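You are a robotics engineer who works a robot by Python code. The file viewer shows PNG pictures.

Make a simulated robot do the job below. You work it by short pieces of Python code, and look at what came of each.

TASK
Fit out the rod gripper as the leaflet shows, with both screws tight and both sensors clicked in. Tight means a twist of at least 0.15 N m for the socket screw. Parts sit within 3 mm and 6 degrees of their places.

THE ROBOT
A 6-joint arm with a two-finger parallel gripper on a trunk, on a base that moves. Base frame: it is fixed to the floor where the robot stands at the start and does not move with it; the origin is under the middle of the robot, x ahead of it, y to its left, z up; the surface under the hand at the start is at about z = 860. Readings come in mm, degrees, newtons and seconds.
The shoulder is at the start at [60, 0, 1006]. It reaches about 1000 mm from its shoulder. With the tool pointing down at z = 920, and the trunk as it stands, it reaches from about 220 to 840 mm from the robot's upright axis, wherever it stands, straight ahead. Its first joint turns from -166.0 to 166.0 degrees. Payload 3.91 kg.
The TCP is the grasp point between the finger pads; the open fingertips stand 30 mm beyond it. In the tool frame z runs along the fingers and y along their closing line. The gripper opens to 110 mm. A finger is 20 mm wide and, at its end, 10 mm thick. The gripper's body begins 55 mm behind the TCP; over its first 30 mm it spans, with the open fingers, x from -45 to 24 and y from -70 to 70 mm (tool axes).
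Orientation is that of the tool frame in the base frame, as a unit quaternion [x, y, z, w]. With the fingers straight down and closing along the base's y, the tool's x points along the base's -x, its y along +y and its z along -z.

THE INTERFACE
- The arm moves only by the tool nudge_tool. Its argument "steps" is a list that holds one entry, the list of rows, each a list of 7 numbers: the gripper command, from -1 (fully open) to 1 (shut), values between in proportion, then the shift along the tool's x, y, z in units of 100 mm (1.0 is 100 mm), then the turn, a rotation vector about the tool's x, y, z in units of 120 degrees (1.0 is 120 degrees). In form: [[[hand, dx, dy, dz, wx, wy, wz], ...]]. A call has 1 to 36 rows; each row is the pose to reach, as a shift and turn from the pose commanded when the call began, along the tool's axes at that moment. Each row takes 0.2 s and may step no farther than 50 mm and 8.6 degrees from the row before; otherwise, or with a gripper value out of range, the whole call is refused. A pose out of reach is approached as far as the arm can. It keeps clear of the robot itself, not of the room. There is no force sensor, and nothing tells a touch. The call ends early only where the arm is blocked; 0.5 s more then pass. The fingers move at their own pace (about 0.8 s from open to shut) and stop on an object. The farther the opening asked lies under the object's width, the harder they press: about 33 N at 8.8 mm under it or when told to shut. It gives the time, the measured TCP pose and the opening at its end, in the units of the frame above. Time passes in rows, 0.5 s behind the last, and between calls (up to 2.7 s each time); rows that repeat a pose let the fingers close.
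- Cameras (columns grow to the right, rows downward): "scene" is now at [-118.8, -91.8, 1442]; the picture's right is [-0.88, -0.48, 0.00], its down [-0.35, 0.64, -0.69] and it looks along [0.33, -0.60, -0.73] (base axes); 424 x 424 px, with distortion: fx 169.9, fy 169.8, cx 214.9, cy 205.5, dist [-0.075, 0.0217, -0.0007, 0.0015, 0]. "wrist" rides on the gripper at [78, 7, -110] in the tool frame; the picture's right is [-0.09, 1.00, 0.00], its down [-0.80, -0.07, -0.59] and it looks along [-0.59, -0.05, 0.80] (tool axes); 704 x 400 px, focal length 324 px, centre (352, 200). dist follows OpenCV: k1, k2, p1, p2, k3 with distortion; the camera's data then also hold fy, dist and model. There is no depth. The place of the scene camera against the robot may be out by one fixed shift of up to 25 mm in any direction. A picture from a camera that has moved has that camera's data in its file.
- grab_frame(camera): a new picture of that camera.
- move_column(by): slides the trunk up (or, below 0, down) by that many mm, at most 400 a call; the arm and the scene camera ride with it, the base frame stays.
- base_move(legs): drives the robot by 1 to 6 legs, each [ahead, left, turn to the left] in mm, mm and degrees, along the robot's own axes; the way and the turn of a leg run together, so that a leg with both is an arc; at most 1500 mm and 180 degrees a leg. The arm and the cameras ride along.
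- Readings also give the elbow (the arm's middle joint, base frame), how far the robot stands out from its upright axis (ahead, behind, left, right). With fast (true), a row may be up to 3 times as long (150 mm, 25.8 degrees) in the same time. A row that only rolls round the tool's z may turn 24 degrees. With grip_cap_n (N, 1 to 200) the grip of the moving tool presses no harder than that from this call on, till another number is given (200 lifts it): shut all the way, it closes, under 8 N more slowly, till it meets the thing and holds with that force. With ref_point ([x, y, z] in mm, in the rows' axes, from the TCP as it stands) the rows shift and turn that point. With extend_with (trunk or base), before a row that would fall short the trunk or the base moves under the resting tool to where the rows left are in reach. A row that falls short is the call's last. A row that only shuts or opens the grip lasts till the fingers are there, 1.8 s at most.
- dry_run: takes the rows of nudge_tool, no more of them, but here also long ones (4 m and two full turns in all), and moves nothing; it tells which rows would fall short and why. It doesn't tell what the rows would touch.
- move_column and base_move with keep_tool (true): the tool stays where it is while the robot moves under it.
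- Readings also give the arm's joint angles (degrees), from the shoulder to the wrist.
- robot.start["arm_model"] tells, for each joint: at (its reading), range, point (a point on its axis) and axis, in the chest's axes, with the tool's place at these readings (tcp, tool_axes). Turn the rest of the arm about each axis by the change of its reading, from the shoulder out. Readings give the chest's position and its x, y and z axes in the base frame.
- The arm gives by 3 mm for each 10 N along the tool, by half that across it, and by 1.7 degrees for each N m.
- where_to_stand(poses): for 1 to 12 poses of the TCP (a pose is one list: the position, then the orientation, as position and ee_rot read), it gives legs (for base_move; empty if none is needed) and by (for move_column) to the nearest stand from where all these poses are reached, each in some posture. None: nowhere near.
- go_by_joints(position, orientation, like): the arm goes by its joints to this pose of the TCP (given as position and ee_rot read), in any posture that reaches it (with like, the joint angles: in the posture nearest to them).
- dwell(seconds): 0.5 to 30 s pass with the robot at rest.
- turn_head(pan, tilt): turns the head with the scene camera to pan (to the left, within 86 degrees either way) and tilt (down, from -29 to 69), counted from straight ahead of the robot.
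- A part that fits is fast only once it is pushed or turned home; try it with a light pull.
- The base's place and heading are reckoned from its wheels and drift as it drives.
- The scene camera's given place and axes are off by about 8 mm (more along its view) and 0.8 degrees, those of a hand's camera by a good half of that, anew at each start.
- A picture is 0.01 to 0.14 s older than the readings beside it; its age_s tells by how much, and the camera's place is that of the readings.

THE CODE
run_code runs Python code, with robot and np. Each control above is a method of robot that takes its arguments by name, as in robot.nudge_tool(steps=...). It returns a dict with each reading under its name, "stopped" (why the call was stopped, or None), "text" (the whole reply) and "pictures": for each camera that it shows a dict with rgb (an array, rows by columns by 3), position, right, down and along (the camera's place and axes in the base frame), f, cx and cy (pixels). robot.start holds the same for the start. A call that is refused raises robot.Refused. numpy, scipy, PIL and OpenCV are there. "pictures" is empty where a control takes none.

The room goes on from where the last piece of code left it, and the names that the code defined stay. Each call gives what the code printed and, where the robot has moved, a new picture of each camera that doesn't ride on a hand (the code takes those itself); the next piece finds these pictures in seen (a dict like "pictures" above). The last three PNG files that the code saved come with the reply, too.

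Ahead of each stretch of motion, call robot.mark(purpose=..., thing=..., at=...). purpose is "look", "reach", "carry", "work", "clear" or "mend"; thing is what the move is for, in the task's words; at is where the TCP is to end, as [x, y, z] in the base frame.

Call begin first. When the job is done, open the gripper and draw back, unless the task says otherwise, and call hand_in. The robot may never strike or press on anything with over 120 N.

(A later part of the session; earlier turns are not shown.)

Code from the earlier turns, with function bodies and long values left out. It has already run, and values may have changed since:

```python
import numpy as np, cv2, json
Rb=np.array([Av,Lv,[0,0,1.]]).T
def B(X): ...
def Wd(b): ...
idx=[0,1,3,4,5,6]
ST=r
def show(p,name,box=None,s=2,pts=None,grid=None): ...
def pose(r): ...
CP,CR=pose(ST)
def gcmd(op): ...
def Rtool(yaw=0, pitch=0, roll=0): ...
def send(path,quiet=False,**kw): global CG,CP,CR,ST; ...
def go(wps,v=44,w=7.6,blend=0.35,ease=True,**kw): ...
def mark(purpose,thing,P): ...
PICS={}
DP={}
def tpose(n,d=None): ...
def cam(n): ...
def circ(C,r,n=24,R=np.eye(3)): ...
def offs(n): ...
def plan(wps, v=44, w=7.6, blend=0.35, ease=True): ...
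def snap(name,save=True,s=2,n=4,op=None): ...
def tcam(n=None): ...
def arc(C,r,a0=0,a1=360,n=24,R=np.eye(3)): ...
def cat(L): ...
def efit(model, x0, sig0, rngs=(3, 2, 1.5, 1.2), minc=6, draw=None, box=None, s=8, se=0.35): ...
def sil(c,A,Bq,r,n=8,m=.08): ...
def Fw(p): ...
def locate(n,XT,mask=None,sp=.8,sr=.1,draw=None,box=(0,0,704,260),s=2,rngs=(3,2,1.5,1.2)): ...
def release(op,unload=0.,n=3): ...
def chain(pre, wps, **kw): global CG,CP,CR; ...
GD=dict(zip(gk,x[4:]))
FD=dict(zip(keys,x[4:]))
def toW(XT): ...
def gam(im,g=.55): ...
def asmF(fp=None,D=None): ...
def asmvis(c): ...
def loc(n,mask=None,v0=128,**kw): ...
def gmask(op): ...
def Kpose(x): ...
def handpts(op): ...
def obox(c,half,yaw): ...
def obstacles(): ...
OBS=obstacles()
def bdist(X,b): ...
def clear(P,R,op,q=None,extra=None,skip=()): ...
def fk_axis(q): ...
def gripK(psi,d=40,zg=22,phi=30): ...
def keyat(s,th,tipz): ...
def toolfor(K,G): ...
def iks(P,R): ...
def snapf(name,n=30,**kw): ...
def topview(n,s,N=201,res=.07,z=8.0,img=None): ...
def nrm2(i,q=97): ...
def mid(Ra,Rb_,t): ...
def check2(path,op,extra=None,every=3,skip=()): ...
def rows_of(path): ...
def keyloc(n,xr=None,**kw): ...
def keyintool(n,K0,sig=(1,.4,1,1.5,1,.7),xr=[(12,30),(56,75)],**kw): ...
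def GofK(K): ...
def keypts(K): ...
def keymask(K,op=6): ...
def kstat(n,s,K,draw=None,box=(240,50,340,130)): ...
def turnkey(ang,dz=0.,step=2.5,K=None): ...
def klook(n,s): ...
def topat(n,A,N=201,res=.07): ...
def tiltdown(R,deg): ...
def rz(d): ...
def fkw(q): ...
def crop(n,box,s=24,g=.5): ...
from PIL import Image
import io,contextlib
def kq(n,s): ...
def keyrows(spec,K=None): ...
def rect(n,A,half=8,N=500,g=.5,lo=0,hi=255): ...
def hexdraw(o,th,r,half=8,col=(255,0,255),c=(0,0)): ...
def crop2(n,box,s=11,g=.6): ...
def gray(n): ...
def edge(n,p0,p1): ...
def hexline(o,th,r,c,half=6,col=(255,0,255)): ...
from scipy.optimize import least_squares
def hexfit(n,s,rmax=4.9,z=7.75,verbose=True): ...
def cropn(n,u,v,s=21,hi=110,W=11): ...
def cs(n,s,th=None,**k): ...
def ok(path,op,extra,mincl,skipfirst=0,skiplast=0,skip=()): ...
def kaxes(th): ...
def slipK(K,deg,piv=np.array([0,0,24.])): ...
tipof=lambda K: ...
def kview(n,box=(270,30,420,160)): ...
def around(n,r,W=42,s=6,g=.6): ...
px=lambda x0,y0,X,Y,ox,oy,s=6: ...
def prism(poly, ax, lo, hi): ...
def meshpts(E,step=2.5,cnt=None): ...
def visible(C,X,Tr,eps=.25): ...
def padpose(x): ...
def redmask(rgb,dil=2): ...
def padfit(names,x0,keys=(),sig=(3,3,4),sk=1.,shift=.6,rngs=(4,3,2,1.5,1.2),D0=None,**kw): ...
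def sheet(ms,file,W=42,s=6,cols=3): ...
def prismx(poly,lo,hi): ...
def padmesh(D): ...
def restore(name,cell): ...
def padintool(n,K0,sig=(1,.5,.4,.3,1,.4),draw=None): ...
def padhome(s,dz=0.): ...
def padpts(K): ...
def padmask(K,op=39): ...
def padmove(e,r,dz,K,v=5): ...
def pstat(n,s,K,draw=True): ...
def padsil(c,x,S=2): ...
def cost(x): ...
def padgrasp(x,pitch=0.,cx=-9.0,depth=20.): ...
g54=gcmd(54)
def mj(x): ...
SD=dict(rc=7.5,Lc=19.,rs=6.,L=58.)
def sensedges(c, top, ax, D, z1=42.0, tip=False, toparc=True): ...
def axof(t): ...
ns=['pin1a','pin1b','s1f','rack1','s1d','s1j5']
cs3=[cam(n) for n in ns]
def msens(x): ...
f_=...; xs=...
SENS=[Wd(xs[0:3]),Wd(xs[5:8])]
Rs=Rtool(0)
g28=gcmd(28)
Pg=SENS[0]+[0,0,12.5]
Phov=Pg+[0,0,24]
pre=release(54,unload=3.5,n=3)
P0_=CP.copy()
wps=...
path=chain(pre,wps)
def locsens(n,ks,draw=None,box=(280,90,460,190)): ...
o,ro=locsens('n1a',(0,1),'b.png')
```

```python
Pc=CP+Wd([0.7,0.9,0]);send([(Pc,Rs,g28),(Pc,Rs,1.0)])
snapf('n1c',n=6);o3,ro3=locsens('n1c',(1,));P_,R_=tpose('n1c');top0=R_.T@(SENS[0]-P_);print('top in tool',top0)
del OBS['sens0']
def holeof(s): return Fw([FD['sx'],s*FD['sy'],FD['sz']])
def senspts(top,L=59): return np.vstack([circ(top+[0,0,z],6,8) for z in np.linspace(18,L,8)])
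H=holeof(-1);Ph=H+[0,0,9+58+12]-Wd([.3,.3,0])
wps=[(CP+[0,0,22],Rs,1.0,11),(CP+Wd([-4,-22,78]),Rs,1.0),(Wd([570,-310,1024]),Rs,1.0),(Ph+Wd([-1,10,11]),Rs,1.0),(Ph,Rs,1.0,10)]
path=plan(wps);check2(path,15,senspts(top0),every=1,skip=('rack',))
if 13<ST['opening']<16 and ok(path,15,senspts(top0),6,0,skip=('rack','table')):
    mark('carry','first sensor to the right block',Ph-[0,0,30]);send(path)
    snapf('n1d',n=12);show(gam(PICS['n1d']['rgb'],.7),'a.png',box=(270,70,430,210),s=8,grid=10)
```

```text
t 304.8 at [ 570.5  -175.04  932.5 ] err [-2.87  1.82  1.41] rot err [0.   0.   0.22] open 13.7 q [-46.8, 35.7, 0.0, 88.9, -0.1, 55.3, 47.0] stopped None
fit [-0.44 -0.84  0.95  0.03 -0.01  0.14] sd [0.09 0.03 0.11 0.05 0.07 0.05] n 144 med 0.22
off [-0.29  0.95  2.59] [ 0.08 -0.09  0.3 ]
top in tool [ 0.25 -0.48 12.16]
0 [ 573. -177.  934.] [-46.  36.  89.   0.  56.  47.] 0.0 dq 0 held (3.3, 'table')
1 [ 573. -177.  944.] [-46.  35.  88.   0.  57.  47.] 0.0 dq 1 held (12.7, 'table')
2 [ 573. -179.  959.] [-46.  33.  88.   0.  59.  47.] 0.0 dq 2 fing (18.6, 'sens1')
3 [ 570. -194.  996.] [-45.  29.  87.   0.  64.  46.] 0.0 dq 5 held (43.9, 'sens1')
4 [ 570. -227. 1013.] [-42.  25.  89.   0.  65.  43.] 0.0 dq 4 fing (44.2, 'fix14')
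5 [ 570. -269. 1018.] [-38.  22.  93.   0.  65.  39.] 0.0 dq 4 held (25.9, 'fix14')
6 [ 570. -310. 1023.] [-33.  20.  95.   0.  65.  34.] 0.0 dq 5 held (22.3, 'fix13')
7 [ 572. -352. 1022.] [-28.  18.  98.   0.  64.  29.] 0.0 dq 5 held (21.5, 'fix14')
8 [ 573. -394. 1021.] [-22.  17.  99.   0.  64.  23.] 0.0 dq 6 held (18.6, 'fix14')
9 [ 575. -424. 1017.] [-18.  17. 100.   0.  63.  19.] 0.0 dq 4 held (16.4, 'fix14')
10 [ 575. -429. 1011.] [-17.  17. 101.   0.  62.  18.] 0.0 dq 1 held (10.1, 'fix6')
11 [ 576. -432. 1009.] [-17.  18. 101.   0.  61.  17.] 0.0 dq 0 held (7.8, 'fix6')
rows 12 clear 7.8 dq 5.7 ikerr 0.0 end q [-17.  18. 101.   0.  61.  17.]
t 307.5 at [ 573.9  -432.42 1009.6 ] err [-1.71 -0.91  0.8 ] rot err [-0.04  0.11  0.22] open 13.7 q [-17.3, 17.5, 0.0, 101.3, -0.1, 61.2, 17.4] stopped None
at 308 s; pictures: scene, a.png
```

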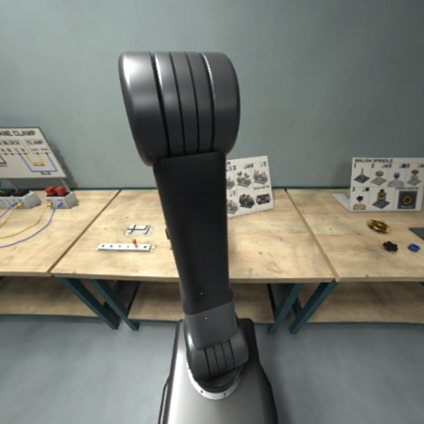

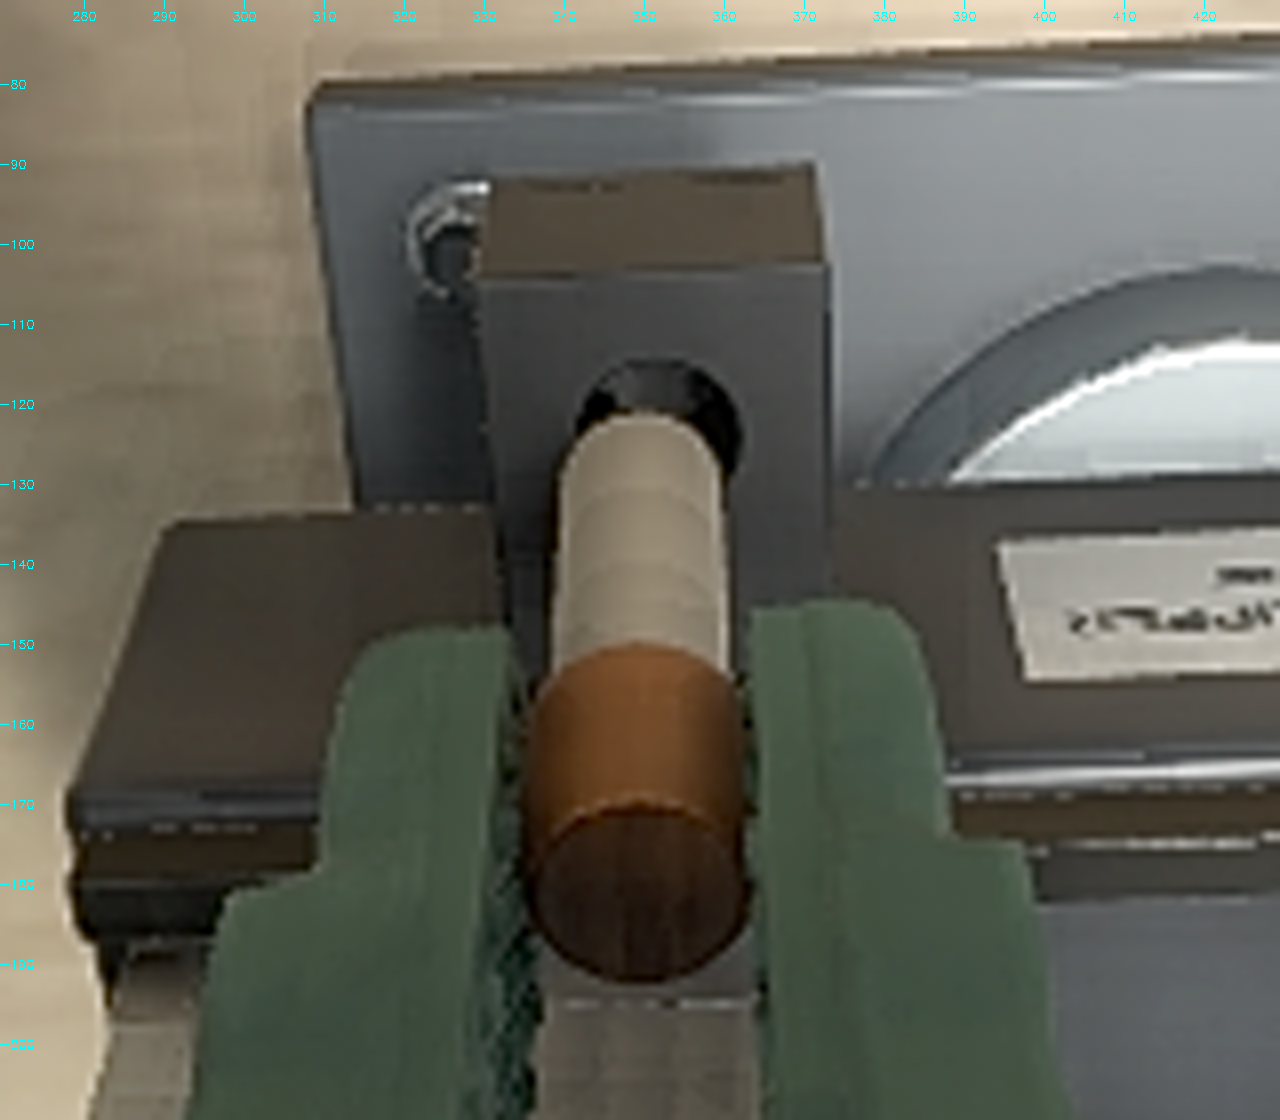

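```python
def sensintool(n,top0,t0=(0,0),sig=(.6,.4,.25,.3,.3),sL=.01,draw=None,tip=True,z1=None):
    c=tcam(n);c['rgb']=gam(c['rgb'],.8)
    def m(x):
        D=dict(SD,L=SD['L']+x[5]);ax=-axof(x[3:5]);return [(c,*sensedges(c,x[:3],ax,D,z1=z1 or D['L']-3,tip=tip))]
    x=efit(m,list(top0)+list(t0)+[0],list(sig)+[sL],rngs=(3,2,1.5,1.2),minc=4,draw=draw,box=(320,105,380,200),s=12)
    return x[:3],axof(x[3:5]),x[5]
ta,aa,_=sensintool('n1c',[.25,0,12.16],tip=False,z1=42);print(ta)
SD['L']=56.
ts,axs,dL=sensintool('n1d',ta,sL=3,draw='a.png');print(ts,axs,SD['L']+dL)
def sensmask(op=14):
    mk=gmask(op);mk[116:196,333:366]=0;return mk
def nstat(n,s,ts,axs,draw='b.png'):
    P,R=loc(n,mask=sensmask(),draw=draw,box=(250,60,620,260),s=4);o,ro=offs(n)
    tip=P+R@(ts+axs*SD['L']);e=tip-holeof(s);a=B(R@axs)
    print('tip-hole',B(e),'tilt',np.degrees(a[:2]).round(2),'cap top above block',(P+R@ts-holeof(s))[2].round(2),'off',B(o),B(np.degrees(ro)));return e,a
SD['L']+=dL;e,a=nstat('n1d',-1,ts,axs)
```

```text
fit [ 0.26  0.02 12.27 -0.16 -0.31  0.  ] sd [0.16 0.07 0.22 0.28 0.15 0.01] n 45 med 0.21
[ 0.26  0.02 12.27]
fit [ 0.25  0.02 12.19  0.13 -0.46  1.71] sd [0.17 0.06 0.22 0.28 0.11 0.61] n 55 med 0.26
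[ 0.25  0.02 12.19] [ 0.   -0.01  1.  ] 57.7083072546642
fit [ 0.34 -0.15  0.11  0.18  0.    0.07] sd [0.11 0.11 0.14 0.06 0.06 0.05] n 124 med 0.24
tip-hole [-1.14 -1.23  9.28] tilt [-0.13 -0.25] cap top above block 66.99 off [-0.46 -0.74  0.18] [ 0.21 -0.    0.27]
at 308 s; pictures: a.png, b.png
```

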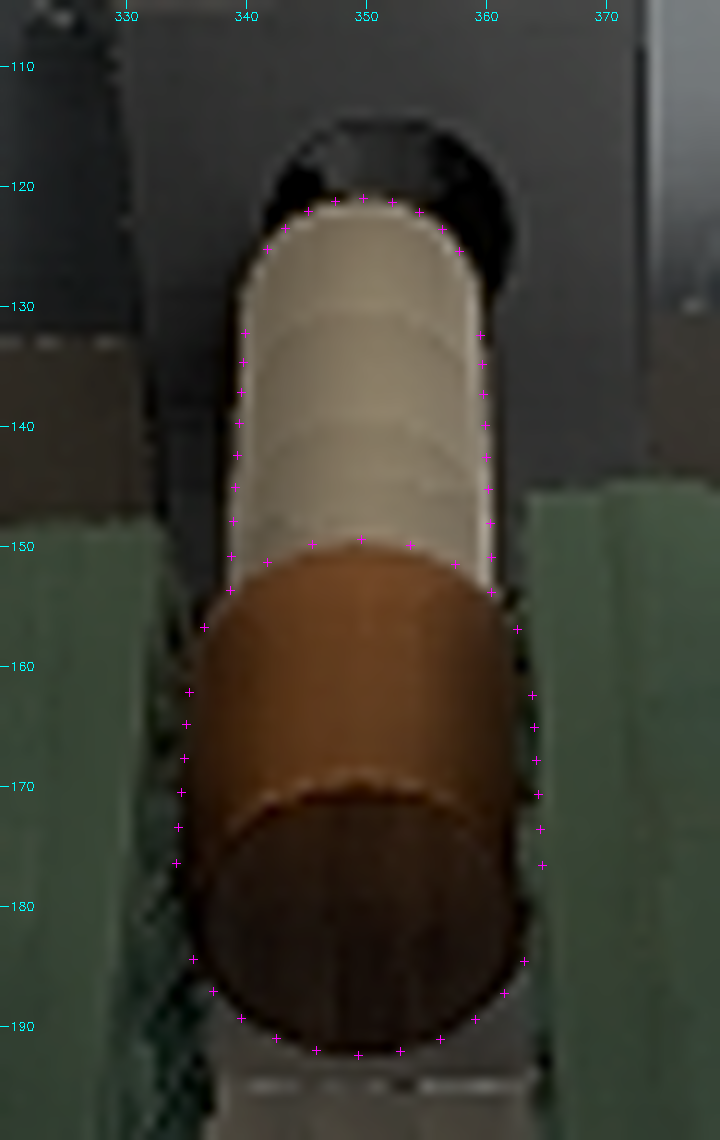

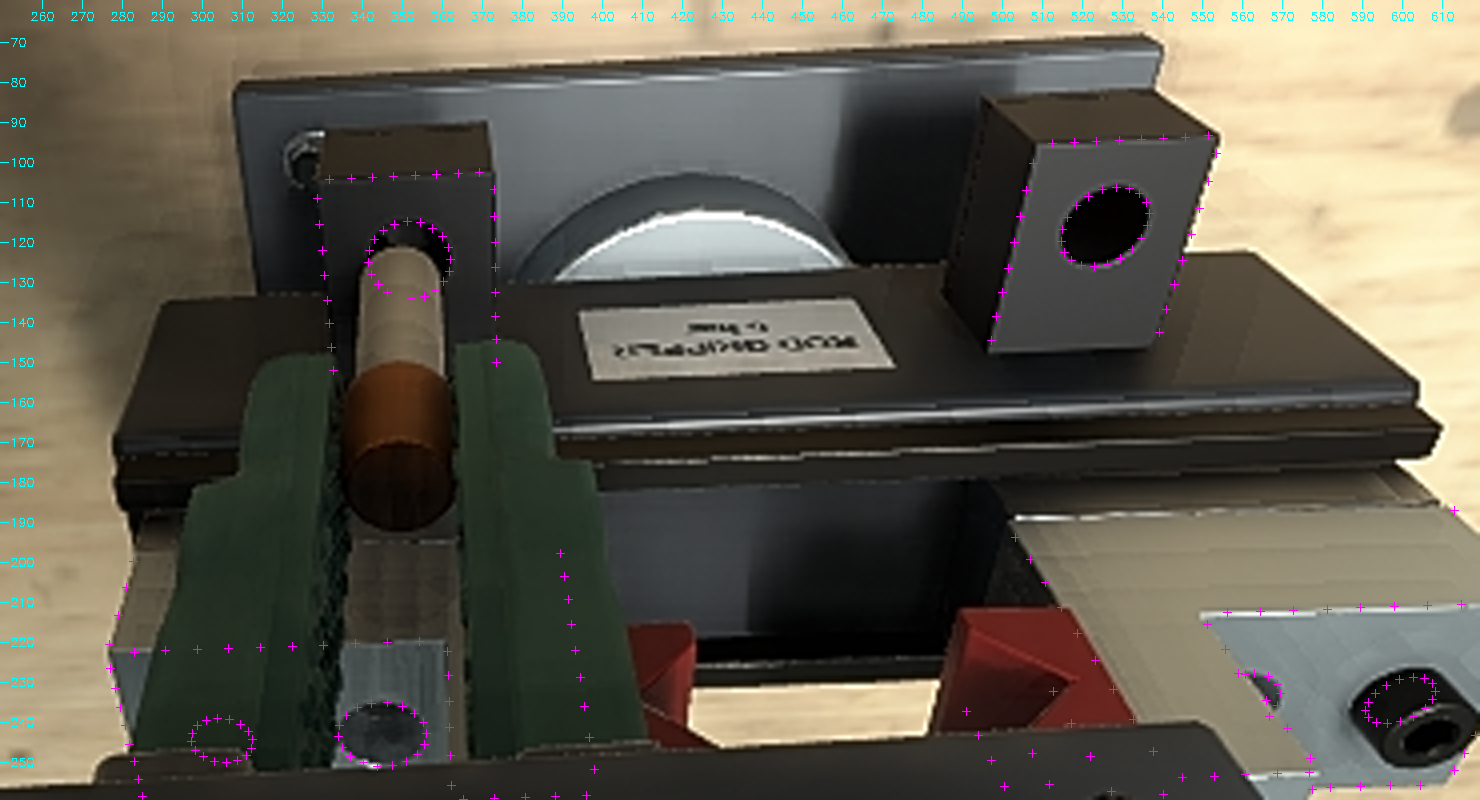

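```python
print(FD['rn']);d=-np.array([e[0],e[1],0])*.85
go([(CP+d+[0,0,-4],CR,1.0,4),(CP+d+[0,0,-7.6],CR,1.0,3)],ease=False)
snapf('n1e',n=12);e,a=nstat('n1e',-1,ts,axs,None);show(gam(PICS['n1e']['rgb'],.6),'a.png',box=(320,100,380,160),s=14,grid=10)
```

```text
6.593650984089034
t 308.6 at [ 576.44 -430.96 1002.5 ] err [-0.13 -0.5   1.3 ] rot err [-0.07 -0.15  0.22] open 13.7 q [-17.5, 18.2, 0.0, 101.7, -0.1, 60.1, 17.7] stopped None
fit [ 0.49 -0.26 -0.32  0.12  0.04 -0.  ] sd [0.09 0.11 0.13 0.06 0.06 0.05] n 123 med 0.24
tip-hole [-0.31  0.23  2.56] tilt [-0.18 -0.31] cap top above block 60.27 off [-0.53 -0.26  1.06] [0.16 0.05 0.27]
at 309 s; pictures: scene, a.png
```

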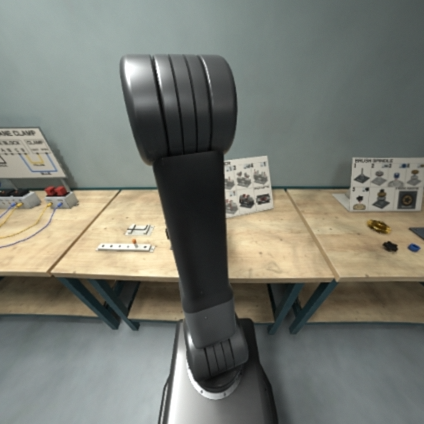

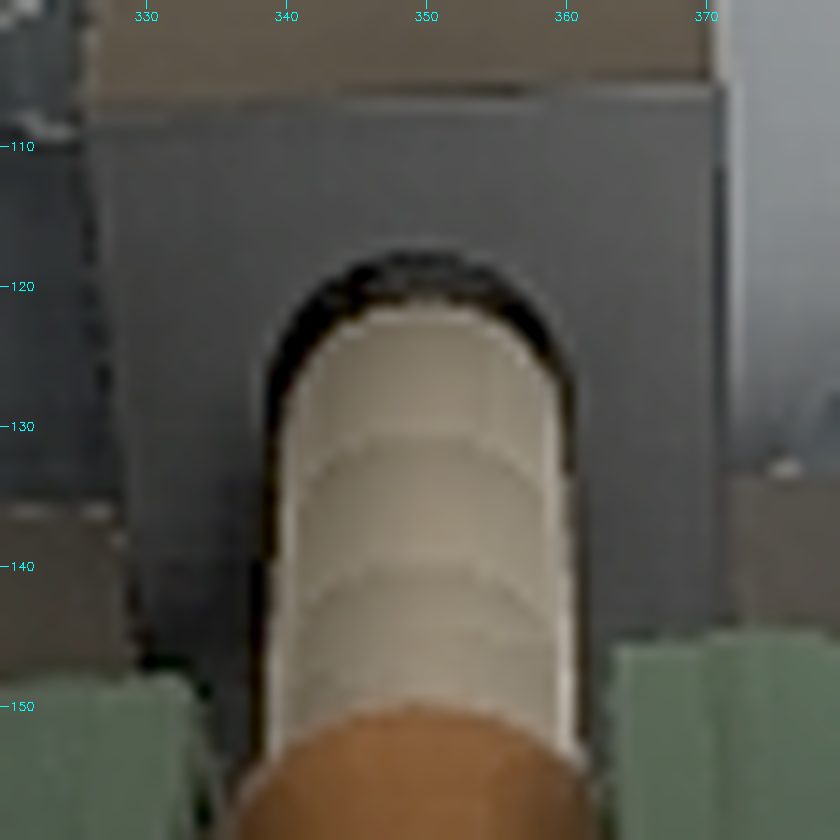

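```python
mark('work','first sensor: push in until it clicks',CP+[0,0,-25])
d=Wd([.2,-.1,0])
send([(CP+d+[0,0,-z],CR,1.0) for z in (2,4.3,6.6)])
snapf('n1f',n=6);e,a=nstat('n1f',-1,ts,axs,None)
if e[2]<-2.3:
    go([(CP+[0,0,-e[2]-18],CR,1.0,4)],ease=False)
    snapf('n1g',n=8);e,a=nstat('n1g',-1,ts,axs,None)
    t2,a2,_=sensintool('n1g',ts,sig=(.3,.3,1,.3,.3),tip=False,z1=36);print(t2-ts)
    show(gam(PICS['n1g']['rgb'],.7),'a.png',box=(290,90,410,210),s=8,grid=10)
```

```text
t 309.6 at [ 575.67 -430.29  996.7 ] err [-1.1   0.27  2.1 ] rot err [-0.07 -0.15  0.22] open 13.7 q [-17.5, 18.7, 0.0, 102.2, -0.1, 59.0, 17.8] stopped None
fit [-1.12  1.02 -0.75  0.13  0.09 -0.04] sd [0.08 0.1  0.15 0.06 0.07 0.05] n 113 med 0.23
tip-hole [-0.41  0.39 -3.58] tilt [-0.09 -0.29] cap top above block 54.12 off [-0.94 -0.02  1.51] [ 0.17 -0.05  0.19]
t 310.6 at [ 576.56 -431.12  982.  ] err [-0.21 -0.56  1.82] rot err [-0.07 -0.15  0.22] open 13.7 q [-17.5, 20.1, 0.0, 103.3, -0.2, 56.7, 17.7] stopped None
fit [-0.06 -0.2  -0.65  0.16  0.01 -0.04] sd [0.09 0.1  0.16 0.06 0.07 0.05] n 95 med 0.19
tip-hole [ -0.3    0.33 -17.45] tilt [-0.11 -0.4 ] cap top above block 40.26 off [-0.81  0.05  2.07] [ 0.06 -0.02  0.19]
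fit [ 0.63  0.02 11.73  0.23 -0.39  0.  ] sd [0.23 0.07 0.35 0.28 0.16 0.01] n 45 med 0.27
[ 0.38  0.   -0.46]
at 311 s; pictures: scene, a.png
```

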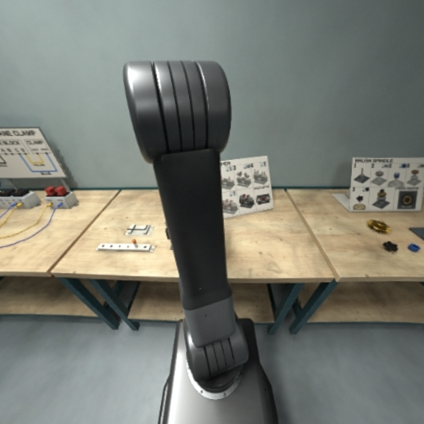

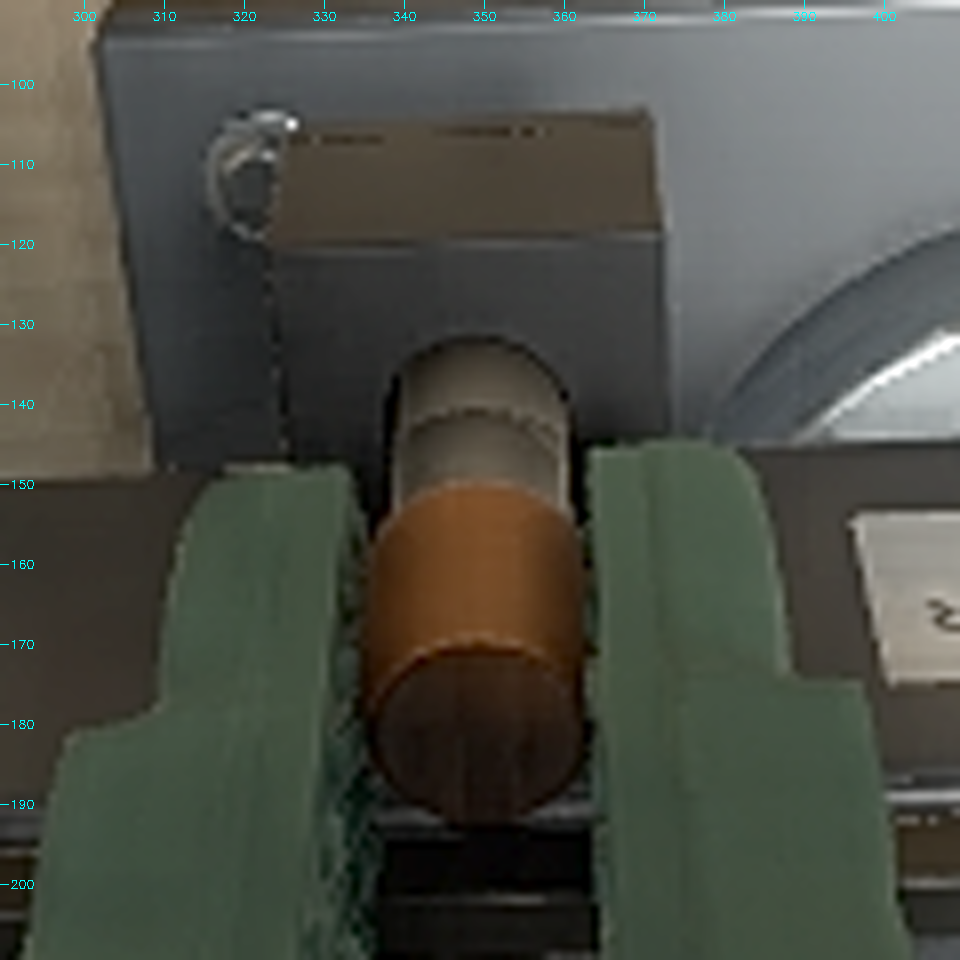

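```python
def capz(n):
    with contextlib.redirect_stdout(io.StringIO()):
        c=tcam(n);c['rgb']=gam(c['rgb'],.8)
        def m(x):
            top=ts+[0,x[1],x[0]];v=c['position']-top;v[2]=0;v/=np.linalg.norm(v);Rv=np.array([v,np.cross([0,0,-1.],v),[0,0,-1.]]).T
            return [(c,*cat([arc(top+[0,0,SD['Lc']],SD['rc'],-50,50,9,Rv),arc(top+[0,0,.45],SD['rc']-.3,130,230,9,Rv)]))]
        x=efit(m,[0,0],[3,.3],rngs=(4,2,1.5),minc=4)
    return x[0]
z_ref=capz('n1e');print(z_ref,capz('n1g'))
for i in range(4):
    send([(CP+[0,0,-1.5],CR,1.0),(CP+[0,0,-3],CR,1.0)],quiet=True);n='n1h%d'%i
    snapf(n,n=6)
    with contextlib.redirect_stdout(io.StringIO()): e,a=nstat(n,-1,ts,axs,None)
    o,ro=offs(n);sl=z_ref-capz(n);print(n,'depth',round(-e[2]-sl,2),'slip',round(sl,2),'off',B(o),'read',B(pose(ST)[0]-CP))
    if o[2]>7.5: break
show(gam(PICS[n]['rgb'],.7),'a.png',box=(290,90,410,210),s=8,grid=10)
```

```text
-0.2236445993829965 -0.2238937138008844
n1h0 depth 21.03 slip -0.49 off [-0.52 -0.47  1.98] read [-0.57 -0.58  3.12]
n1h1 depth 21.05 slip -0.54 off [-0.54 -0.48  5.  ] read [-0.49 -0.52  6.12]
n1h2 depth 21.16 slip -0.56 off [-0.61 -0.47  7.92] read [-0.57 -0.58  9.12]
at 312 s; pictures: scene, a.png
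```

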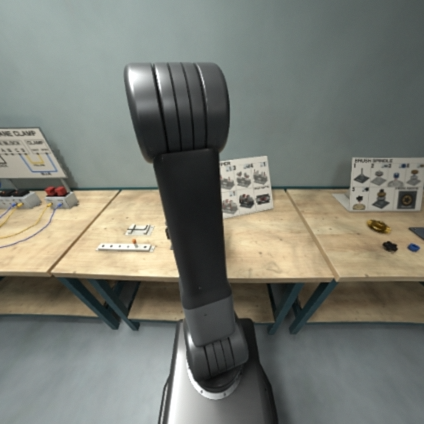

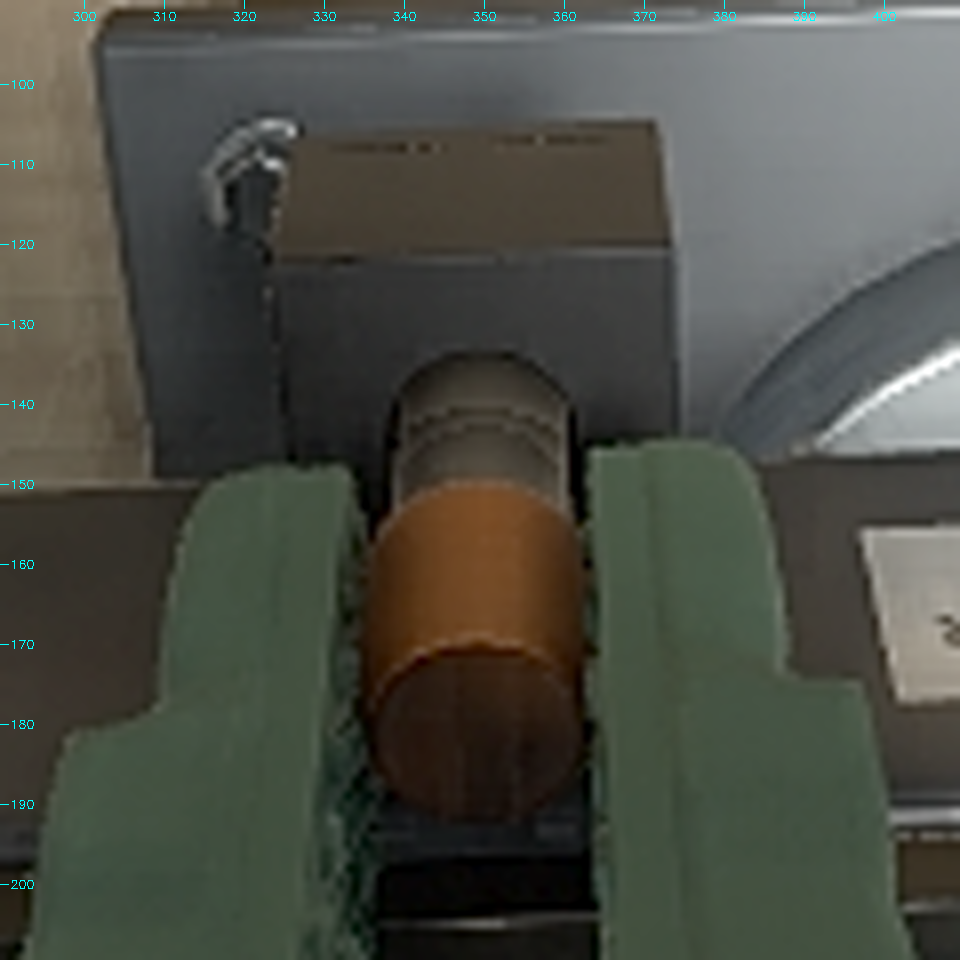

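```python
im=PICS['leaf2']['rgb'];x0,y0,x1_,y1_=195,50,330,185
a=cv2.resize(gam(im[y0:y1_,x0:x1_][::-1,::-1].copy(),.7),None,fx=11,fy=11,interpolation=cv2.INTER_CUBIC).copy()
for k in range(0,1485,100):
    cv2.putText(a,str(k),(k,14),0,.5,(0,0,255),1);cv2.putText(a,str(k),(0,k+5),0,.5,(0,0,255),1)
    for j in range(0,1485,100): cv2.circle(a,(k,j),1,(0,0,255),-1)
Image.fromarray(a).save('a.png');print(FD,GD)
```

```text
{'pin': np.float64(61.86391961871014), 'scr': np.float64(85.71354644636243), 'j0': np.float64(36.01183390425944), 'j1': np.float64(99.55696607886486), 'jw': np.float64(17.776841397348157), 'sx': np.float64(-49.84093356228579), 'sy': np.float64(54.85829432666782), 'sz': np.float64(-33.032943958496205), 'rp': np.float64(6.467437252104409), 'rs': np.float64(4.525418798879297), 'rn': np.float64(6.593650984089034), 'bx0': np.float64(-63.76325767807022), 'bx1': np.float64(-27.999731115607393), 'b0': np.float64(41.1580845527394), 'b1': np.float64(68.71025857626455)} {'xo': np.float64(37.80022853153199), 'xi': np.float64(-27.846499616285726), 'w': np.float64(17.856418536041478), 'hb': np.float64(23.602296429857297), 'xu': np.float64(-10.196643217865292), 'hu': np.float64(53.599627821905955), 'xs': np.float64(23.92840994707073), 'wn': np.float64(6.106757217293466), 'ws': np.float64(10.940978501977249), 's0': np.float64(-24.064397545615407), 's1': np.float64(-16.884471135870207), 'zs': np.float64(23.176134753900236), 'rp': np.float64(6.531828309060529), 'rs': np.float64(4.549103435909497)}
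at 312 s; pictures: a.png
```

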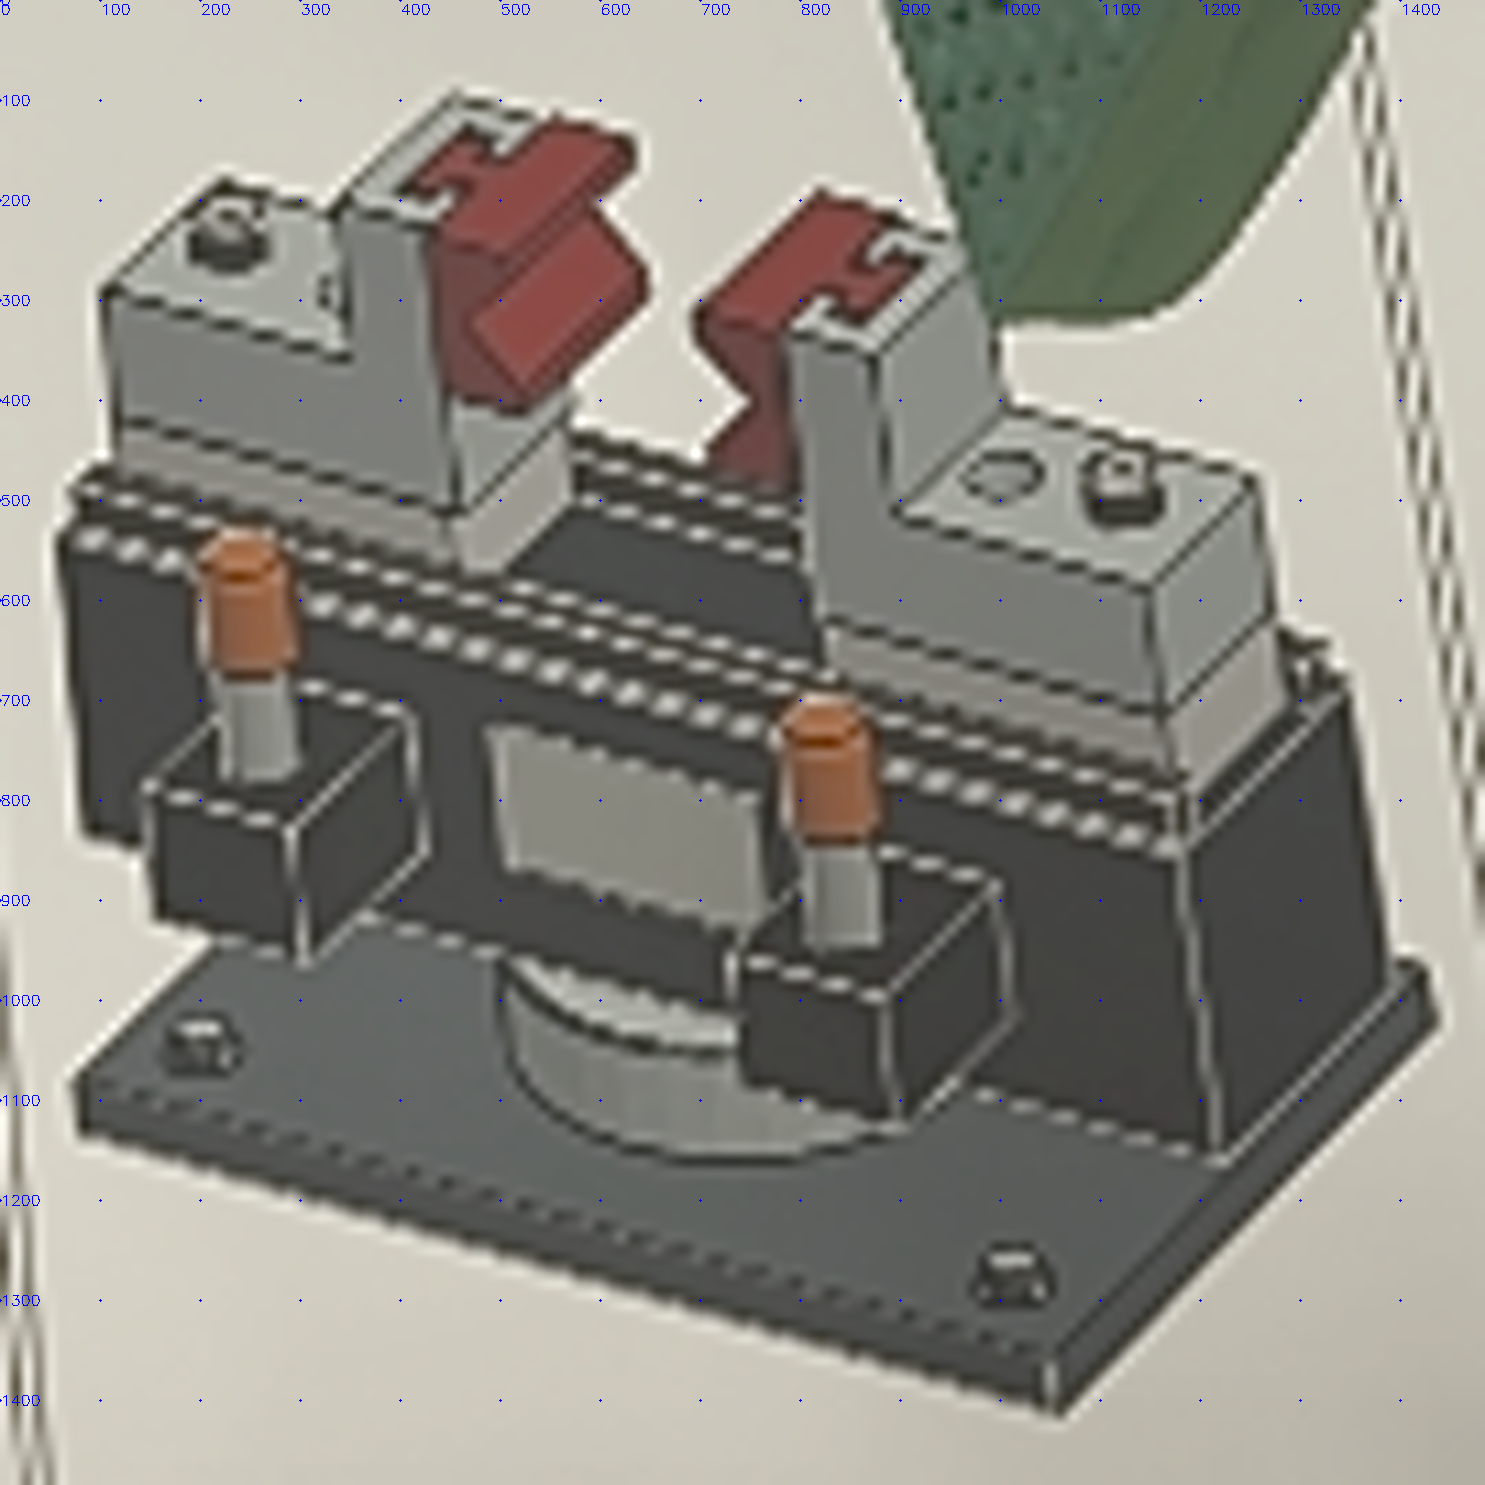

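```python
w_=17.86;pp=[((-w_,99.66,23.6),(103,290)),((-w_,99.66,0),(113,418)),((-w_,51.67,23.6),(352,358)),((-w_,34,0),(456,516)),((w_,51.67,53.6),(455,95)),((w_,99.66,23.6),(222,182)),((-w_,51.67,53.6),(336,207)),
((-w_,-34,53.6),(786,334)),((-w_,-51.67,53.6),(873,355)),((-w_,-51.67,23.6),(894,513)),((-w_,-99.66,23.6),(1150,586)),((w_,-99.66,23.6),(1253,478)),((-w_,-99.66,0),(1165,716)),((-w_,-34,0),(822,620)),((w_,-99.66,0),(1272,612)),
((-63.76,68.7,-33.03),(146,786)),((-63.76,41.16,-33.03),(290,828)),((-28,41.16,-33.03),(410,712)),((-63.76,-41.16,-33.03),(735,958)),((-63.76,-68.7,-33.03),(886,998)),((-28,-68.7,-33.03),(997,884))]
X3=np.array([p[0] for p in pp]);U2=np.array([p[1] for p in pp],float)
def prj(m,X): X=np.atleast_2d(X);h=np.c_[X,np.ones(len(X))];return h@m[:8].reshape(2,4).T/(1+X@m[8:]*1e-3)[:,None]
m0=np.r_[np.linalg.lstsq(np.c_[X3,np.ones(len(X3))],U2,rcond=None)[0].T.ravel(),0,0,0]
m=least_squares(lambda m:(prj(m,X3)-U2).ravel(),m0).x;print('rms px',np.sqrt(((prj(m,X3)-U2)**2).mean()).round(1))
for s,top,cb in ((1,(244,556),(252,678)),(-1,(824,722),(832,843))):
    zs_=np.linspace(20,50,301);P_=np.c_[np.full(301,-49.84),np.full(301,s*54.86),zs_-33.03];uv=prj(m,P_)
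    k=np.abs(uv[:,1]-top[1]).argmin();print('top',zs_[k],uv[k]-top)
    best=[abs(prj(m,circ([-49.84,s*54.86,z-33.03],7.36,48))[:,1].max()-cb[1]) for z in zs_-15];print('cap bottom',(zs_-15)[np.argmin(best)])
    print('hole near edge v',prj(m,circ([-49.84,s*54.86,-33.03],6,48))[:,1].max())
```

```text
rms px 2.5
top 37.6 [-0.09  0.12]
cap bottom 20.0
hole near edge v 784.486955436231
top 37.900000000000006 [ 2.68 -0.16]
cap bottom 20.700000000000003
hole near edge v 954.0323093978302
at 312 s; pictures: none, as the robot has not moved
```

```python
mark('work','first sensor: light pull to try the click',CP+[0,0,10])
send([(CP+[0,0,z],CR,1.0) for z in (4,7.5,10.5)])
n='n1i';snapf(n,n=8)
e,a=nstat(n,-1,ts,axs,None);o,ro=offs(n);sl=z_ref-capz(n);print(n,'depth',round(-e[2]-sl,2),'slip',round(sl,2),'off',B(o),'read',B(pose(ST)[0]-CP))
Image.fromarray(np.hstack([crop2(k,(315,100,385,200),10,.8) for k in ('n1h2','n1i')])).save('a.png')
```

```text
t 313.2 at [ 575.18 -429.66  982.2 ] err [-1.59  0.91  0.52] rot err [-0.33 -0.11  0.11] open 13.7 q [-17.6, 20.0, 0.0, 103.3, -0.3, 56.7, 18.0] stopped None
fit [-1.21  1.38 -1.3   0.18  0.01 -0.08] sd [0.1  0.1  0.16 0.06 0.07 0.05] n 93 med 0.21
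tip-hole [ -0.37   0.3  -17.1 ] tilt [ 0.01 -0.51] cap top above block 40.6 off [-1.03  0.17  0.91] [-0.05 -0.15  0.16]
n1i depth 17.06 slip 0.04 off [-1.03  0.17  0.91] read [-1.59  0.91  0.52]
at 313 s; pictures: scene, a.png
```

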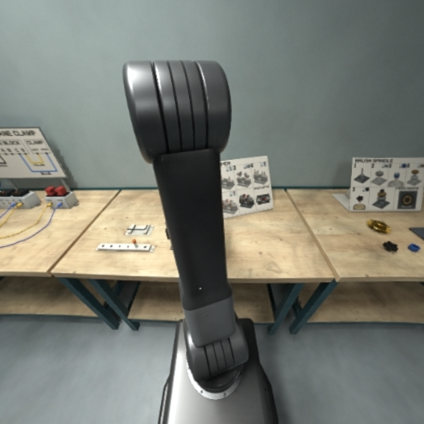

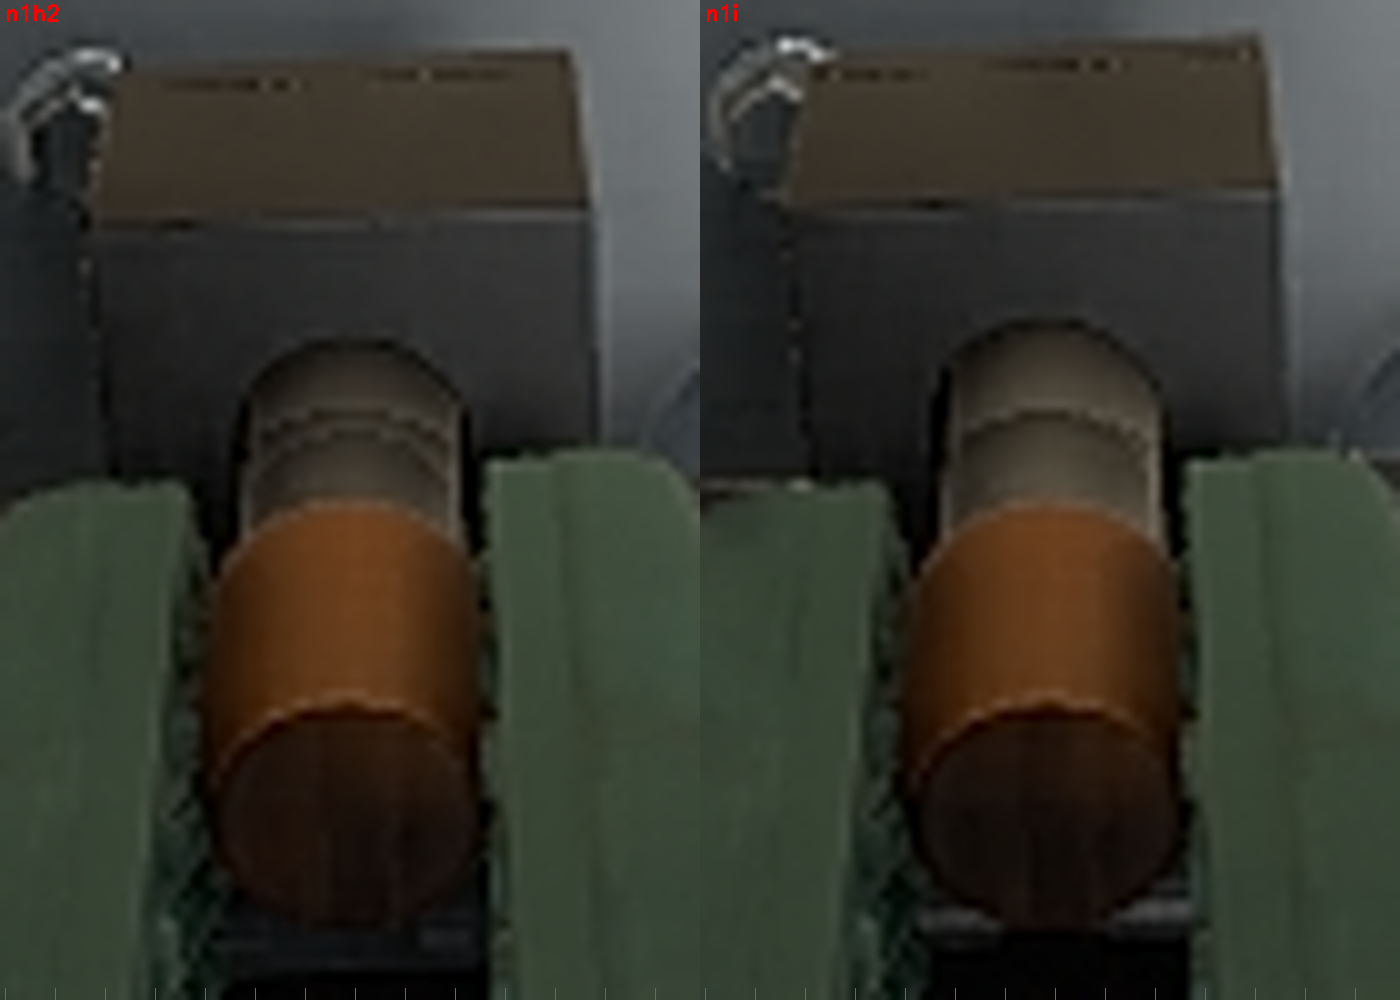

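```python
mark('mend','first sensor: push in again until it clicks',CP+[0,0,-4])
def probe(dzs,tag,s=-1,stop=None):
    out=[]
    for i,dz in enumerate(dzs):
        k=max(1,int(abs(dz)//2));send([(CP+[0,0,dz*(j+1)/k],CR,1.0) for j in range(k)],quiet=True);n=tag+str(i);snapf(n,n=6)
        with contextlib.redirect_stdout(io.StringIO()): e,a=nstat(n,s,ts,axs,None)
        o,ro=offs(n);sl=z_ref-capz(n);cmd=holeof(s)[2]-(CP[2]-ts[2]-SD['L'])
        print(n,'cmd depth',round(cmd,2),'hand depth',round(-e[2],2),'slip',round(sl,2),'off',B(o),'read z',round((pose(ST)[0]-CP)[2],2),'open',ST['opening']);out.append((cmd,-e[2],o[2]))
        if stop and stop(out): break
    return out
o1=probe([-1,-1,-1,-1,-1,-4,-4],'n1j')
```

```text
n1j0 cmd depth 19.02 hand depth 17.0 slip 0.25 off [-0.65  0.01  2.01] read z 1.42 open 13.7
n1j1 cmd depth 20.02 hand depth 18.49 slip 0.06 off [-0.9  -0.1   1.52] read z 0.32 open 13.7
n1j2 cmd depth 21.02 hand depth 18.87 slip -0.19 off [-0.44 -0.12  2.14] read z 0.92 open 13.7
n1j3 cmd depth 22.02 hand depth 20.55 slip -0.58 off [-0.42 -0.05  1.46] read z 0.52 open 13.7
n1j4 cmd depth 23.02 hand depth 20.62 slip -0.6 off [-0.4  -0.07  2.4 ] read z 1.52 open 13.7
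n1j5 cmd depth 27.02 hand depth 20.66 slip -0.52 off [-0.57 -0.27  6.35] read z 5.52 open 13.7
n1j6 cmd depth 31.02 hand depth 20.64 slip -0.48 off [-0.5  -0.28 10.38] read z 9.52 open 13.7
at 317 s; pictures: scene
```

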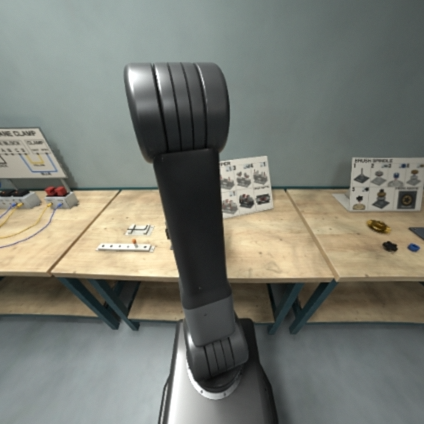

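```python
mark('work','first sensor: light pull to try the click',CP+[0,0,11])
o2=probe([9,0.8,0.8,0.8,0.8],'n1k',stop=lambda o:o[-1][1]<19.7 or o[-1][2]<-0.9)
```

```text
n1k0 cmd depth 22.02 hand depth 20.42 slip -0.52 off [-0.63 -0.59  1.59] read z 1.32 open 13.7
n1k1 cmd depth 21.22 hand depth 20.42 slip -0.49 off [-0.63 -0.62  0.79] read z 0.52 open 13.7
n1k2 cmd depth 20.42 hand depth 20.37 slip -0.56 off [-0.59 -0.62  0.04] read z -0.28 open 13.7
n1k3 cmd depth 19.62 hand depth 17.98 slip -0.13 off [-0.83 -0.42  1.64] read z 2.42 open 13.7
at 319 s; pictures: scene
```

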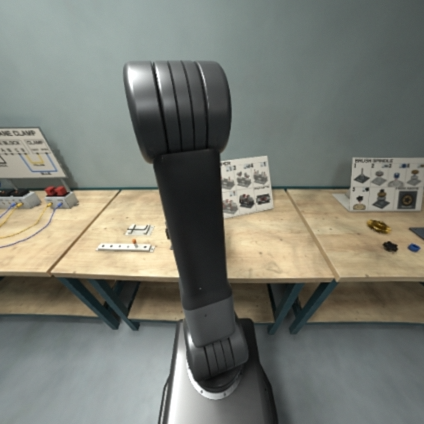

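```python
mark('work','first sensor: push in until it clicks',CP+[0,0,-3])
o3=probe([-7],'n1l')
```

```text
n1l0 cmd depth 26.62 hand depth 20.63 slip -0.57 off [-0.55 -0.52  5.99] read z 5.92 open 13.7
at 320 s; pictures: scene
```

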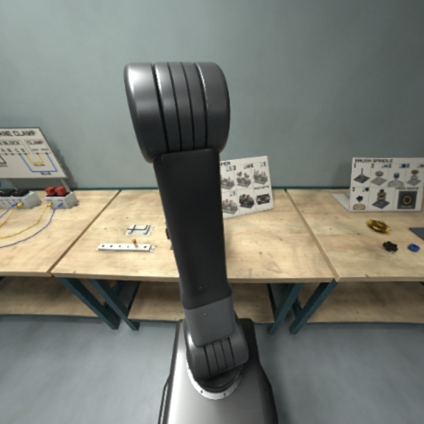

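```python
OBS['sensR']=(holeof(-1)+[0,0,18.6],np.array([7.5,7.5,18.6]),Rb)
Pg=SENS[1]+[0,0,12.3];Phov=Pg+[0,0,20]-Wd([-.4,.6,2])
pre=release(28,unload=2.8,n=3);P0_=CP.copy()
wps=[(P0_+[0,0,34],Rs,g28,16),(P0_+Wd([-2,60,42]),Rs,g28),(Phov+Wd([0,-45,40]),Rs,g28),(Phov+[0,0,12],Rs,g28),(Phov,Rs,g28,14)]
path=chain(pre,wps);check2(path,28,None,every=1,skip=('sens1',))
if ok(path,28,None,5,0,skip=('sens1',)):
    mark('clear','first sensor',wps[0][0]);send(path[:7])
    snapf('n1m',n=6)
    mark('reach','second sensor',Pg);send(path[7:])
    snapf('n2a',n=8);o,ro=locsens('n2a',(1,),'b.png');show(gam(PICS['n1m']['rgb'],.7),'a.png',box=(270,70,430,210),s=7)
```

```text
0 [ 577. -431.  976.] [-17.  21. 103.   0.  56.  18.] 0.0 dq 0 fing (5.9, 'sensR')
1 [ 577. -431.  976.] [-17.  21. 103.   0.  56.  18.] 0.0 dq 0 fing (5.9, 'sensR')
2 [ 577. -431.  976.] [-17.  21. 103.   0.  56.  18.] 0.0 dq 0 fing (5.9, 'sensR')
3 [ 577. -431.  976.] [-17.  21. 103.   0.  56.  18.] 0.0 dq 0 fing (5.9, 'sensR')
4 [ 577. -431.  981.] [-17.  21. 103.   0.  57.  18.] 0.0 dq 1 fing (5.9, 'sensR')
5 [ 577. -431.  994.] [-17.  19. 102.   0.  59.  18.] 0.0 dq 2 fing (5.9, 'sensR')
6 [ 577. -424. 1007.] [-18.  18. 101.   0.  61.  19.] 0.0 dq 2 fing (10.1, 'sensR')
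7 [ 575. -385. 1013.] [-24.  18.  99.   0.  62.  24.] 0.0 dq 5 fing (21.4, 'padR')
8 [ 575. -345. 1012.] [-29.  20.  98.   0.  63.  29.] 0.0 dq 5 fing (23.7, 'padL')
9 [ 575. -304. 1007.] [-34.  22.  95.   0.  62.  34.] 0.0 dq 5 fing (26.1, 'padL')
10 [ 575. -263. 1002.] [-38.  25.  93.   0.  63.  39.] 0.0 dq 4 fing (23.6, 'fix14')
11 [ 574. -222.  997.] [-42.  28.  89.   0.  63.  43.] 0.0 dq 4 fing (32.2, 'fix14')
12 [ 574. -182.  990.] [-46.  31.  86.   0.  63.  46.] 0.0 dq 4 body (63.7, 'fix7')
13 [ 574. -147.  970.] [-49.  35.  83.   0.  62.  49.] 0.0 dq 4 fing (62.1, 'rack')
14 [ 574. -137.  956.] [-50.  37.  83.   0.  61.  50.] 0.0 dq 2 fing (48.0, 'rack')
15 [ 574. -137.  952.] [-50.  37.  83.   0.  60.  50.] 0.0 dq 1 fing (43.9, 'rack')
rows 16 clear 5.9 dq 5.4 ikerr 0.0 end q [-50.  37.  83.   0.  60.  50.]
t 322.1 at [ 575.23 -424.32 1009.4 ] err [-1.32 -0.64  2.31] rot err [-0.11 -0.04  0.22] open 28.4 q [-18.5, 17.7, 0.0, 101.0, -0.2, 61.2, 18.7] stopped None
t 324.3 at [ 574.82 -135.96  953.  ] err [0.43 1.07 1.1 ] rot err [-0.11 -0.04  0.22] open 28.4 q [-49.7, 36.8, 0.0, 82.9, -0.2, 60.3, 49.9] stopped None
fit [-0.07 -0.01 -0.16  0.07  0.1   0.03] sd [0.11 0.06 0.19 0.07 0.06 0.04] n 143 med 0.3
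off [0.54 0.71 1.93] [ 0.03 -0.02  0.33]
at 324 s; pictures: scene, b.png, a.png
```

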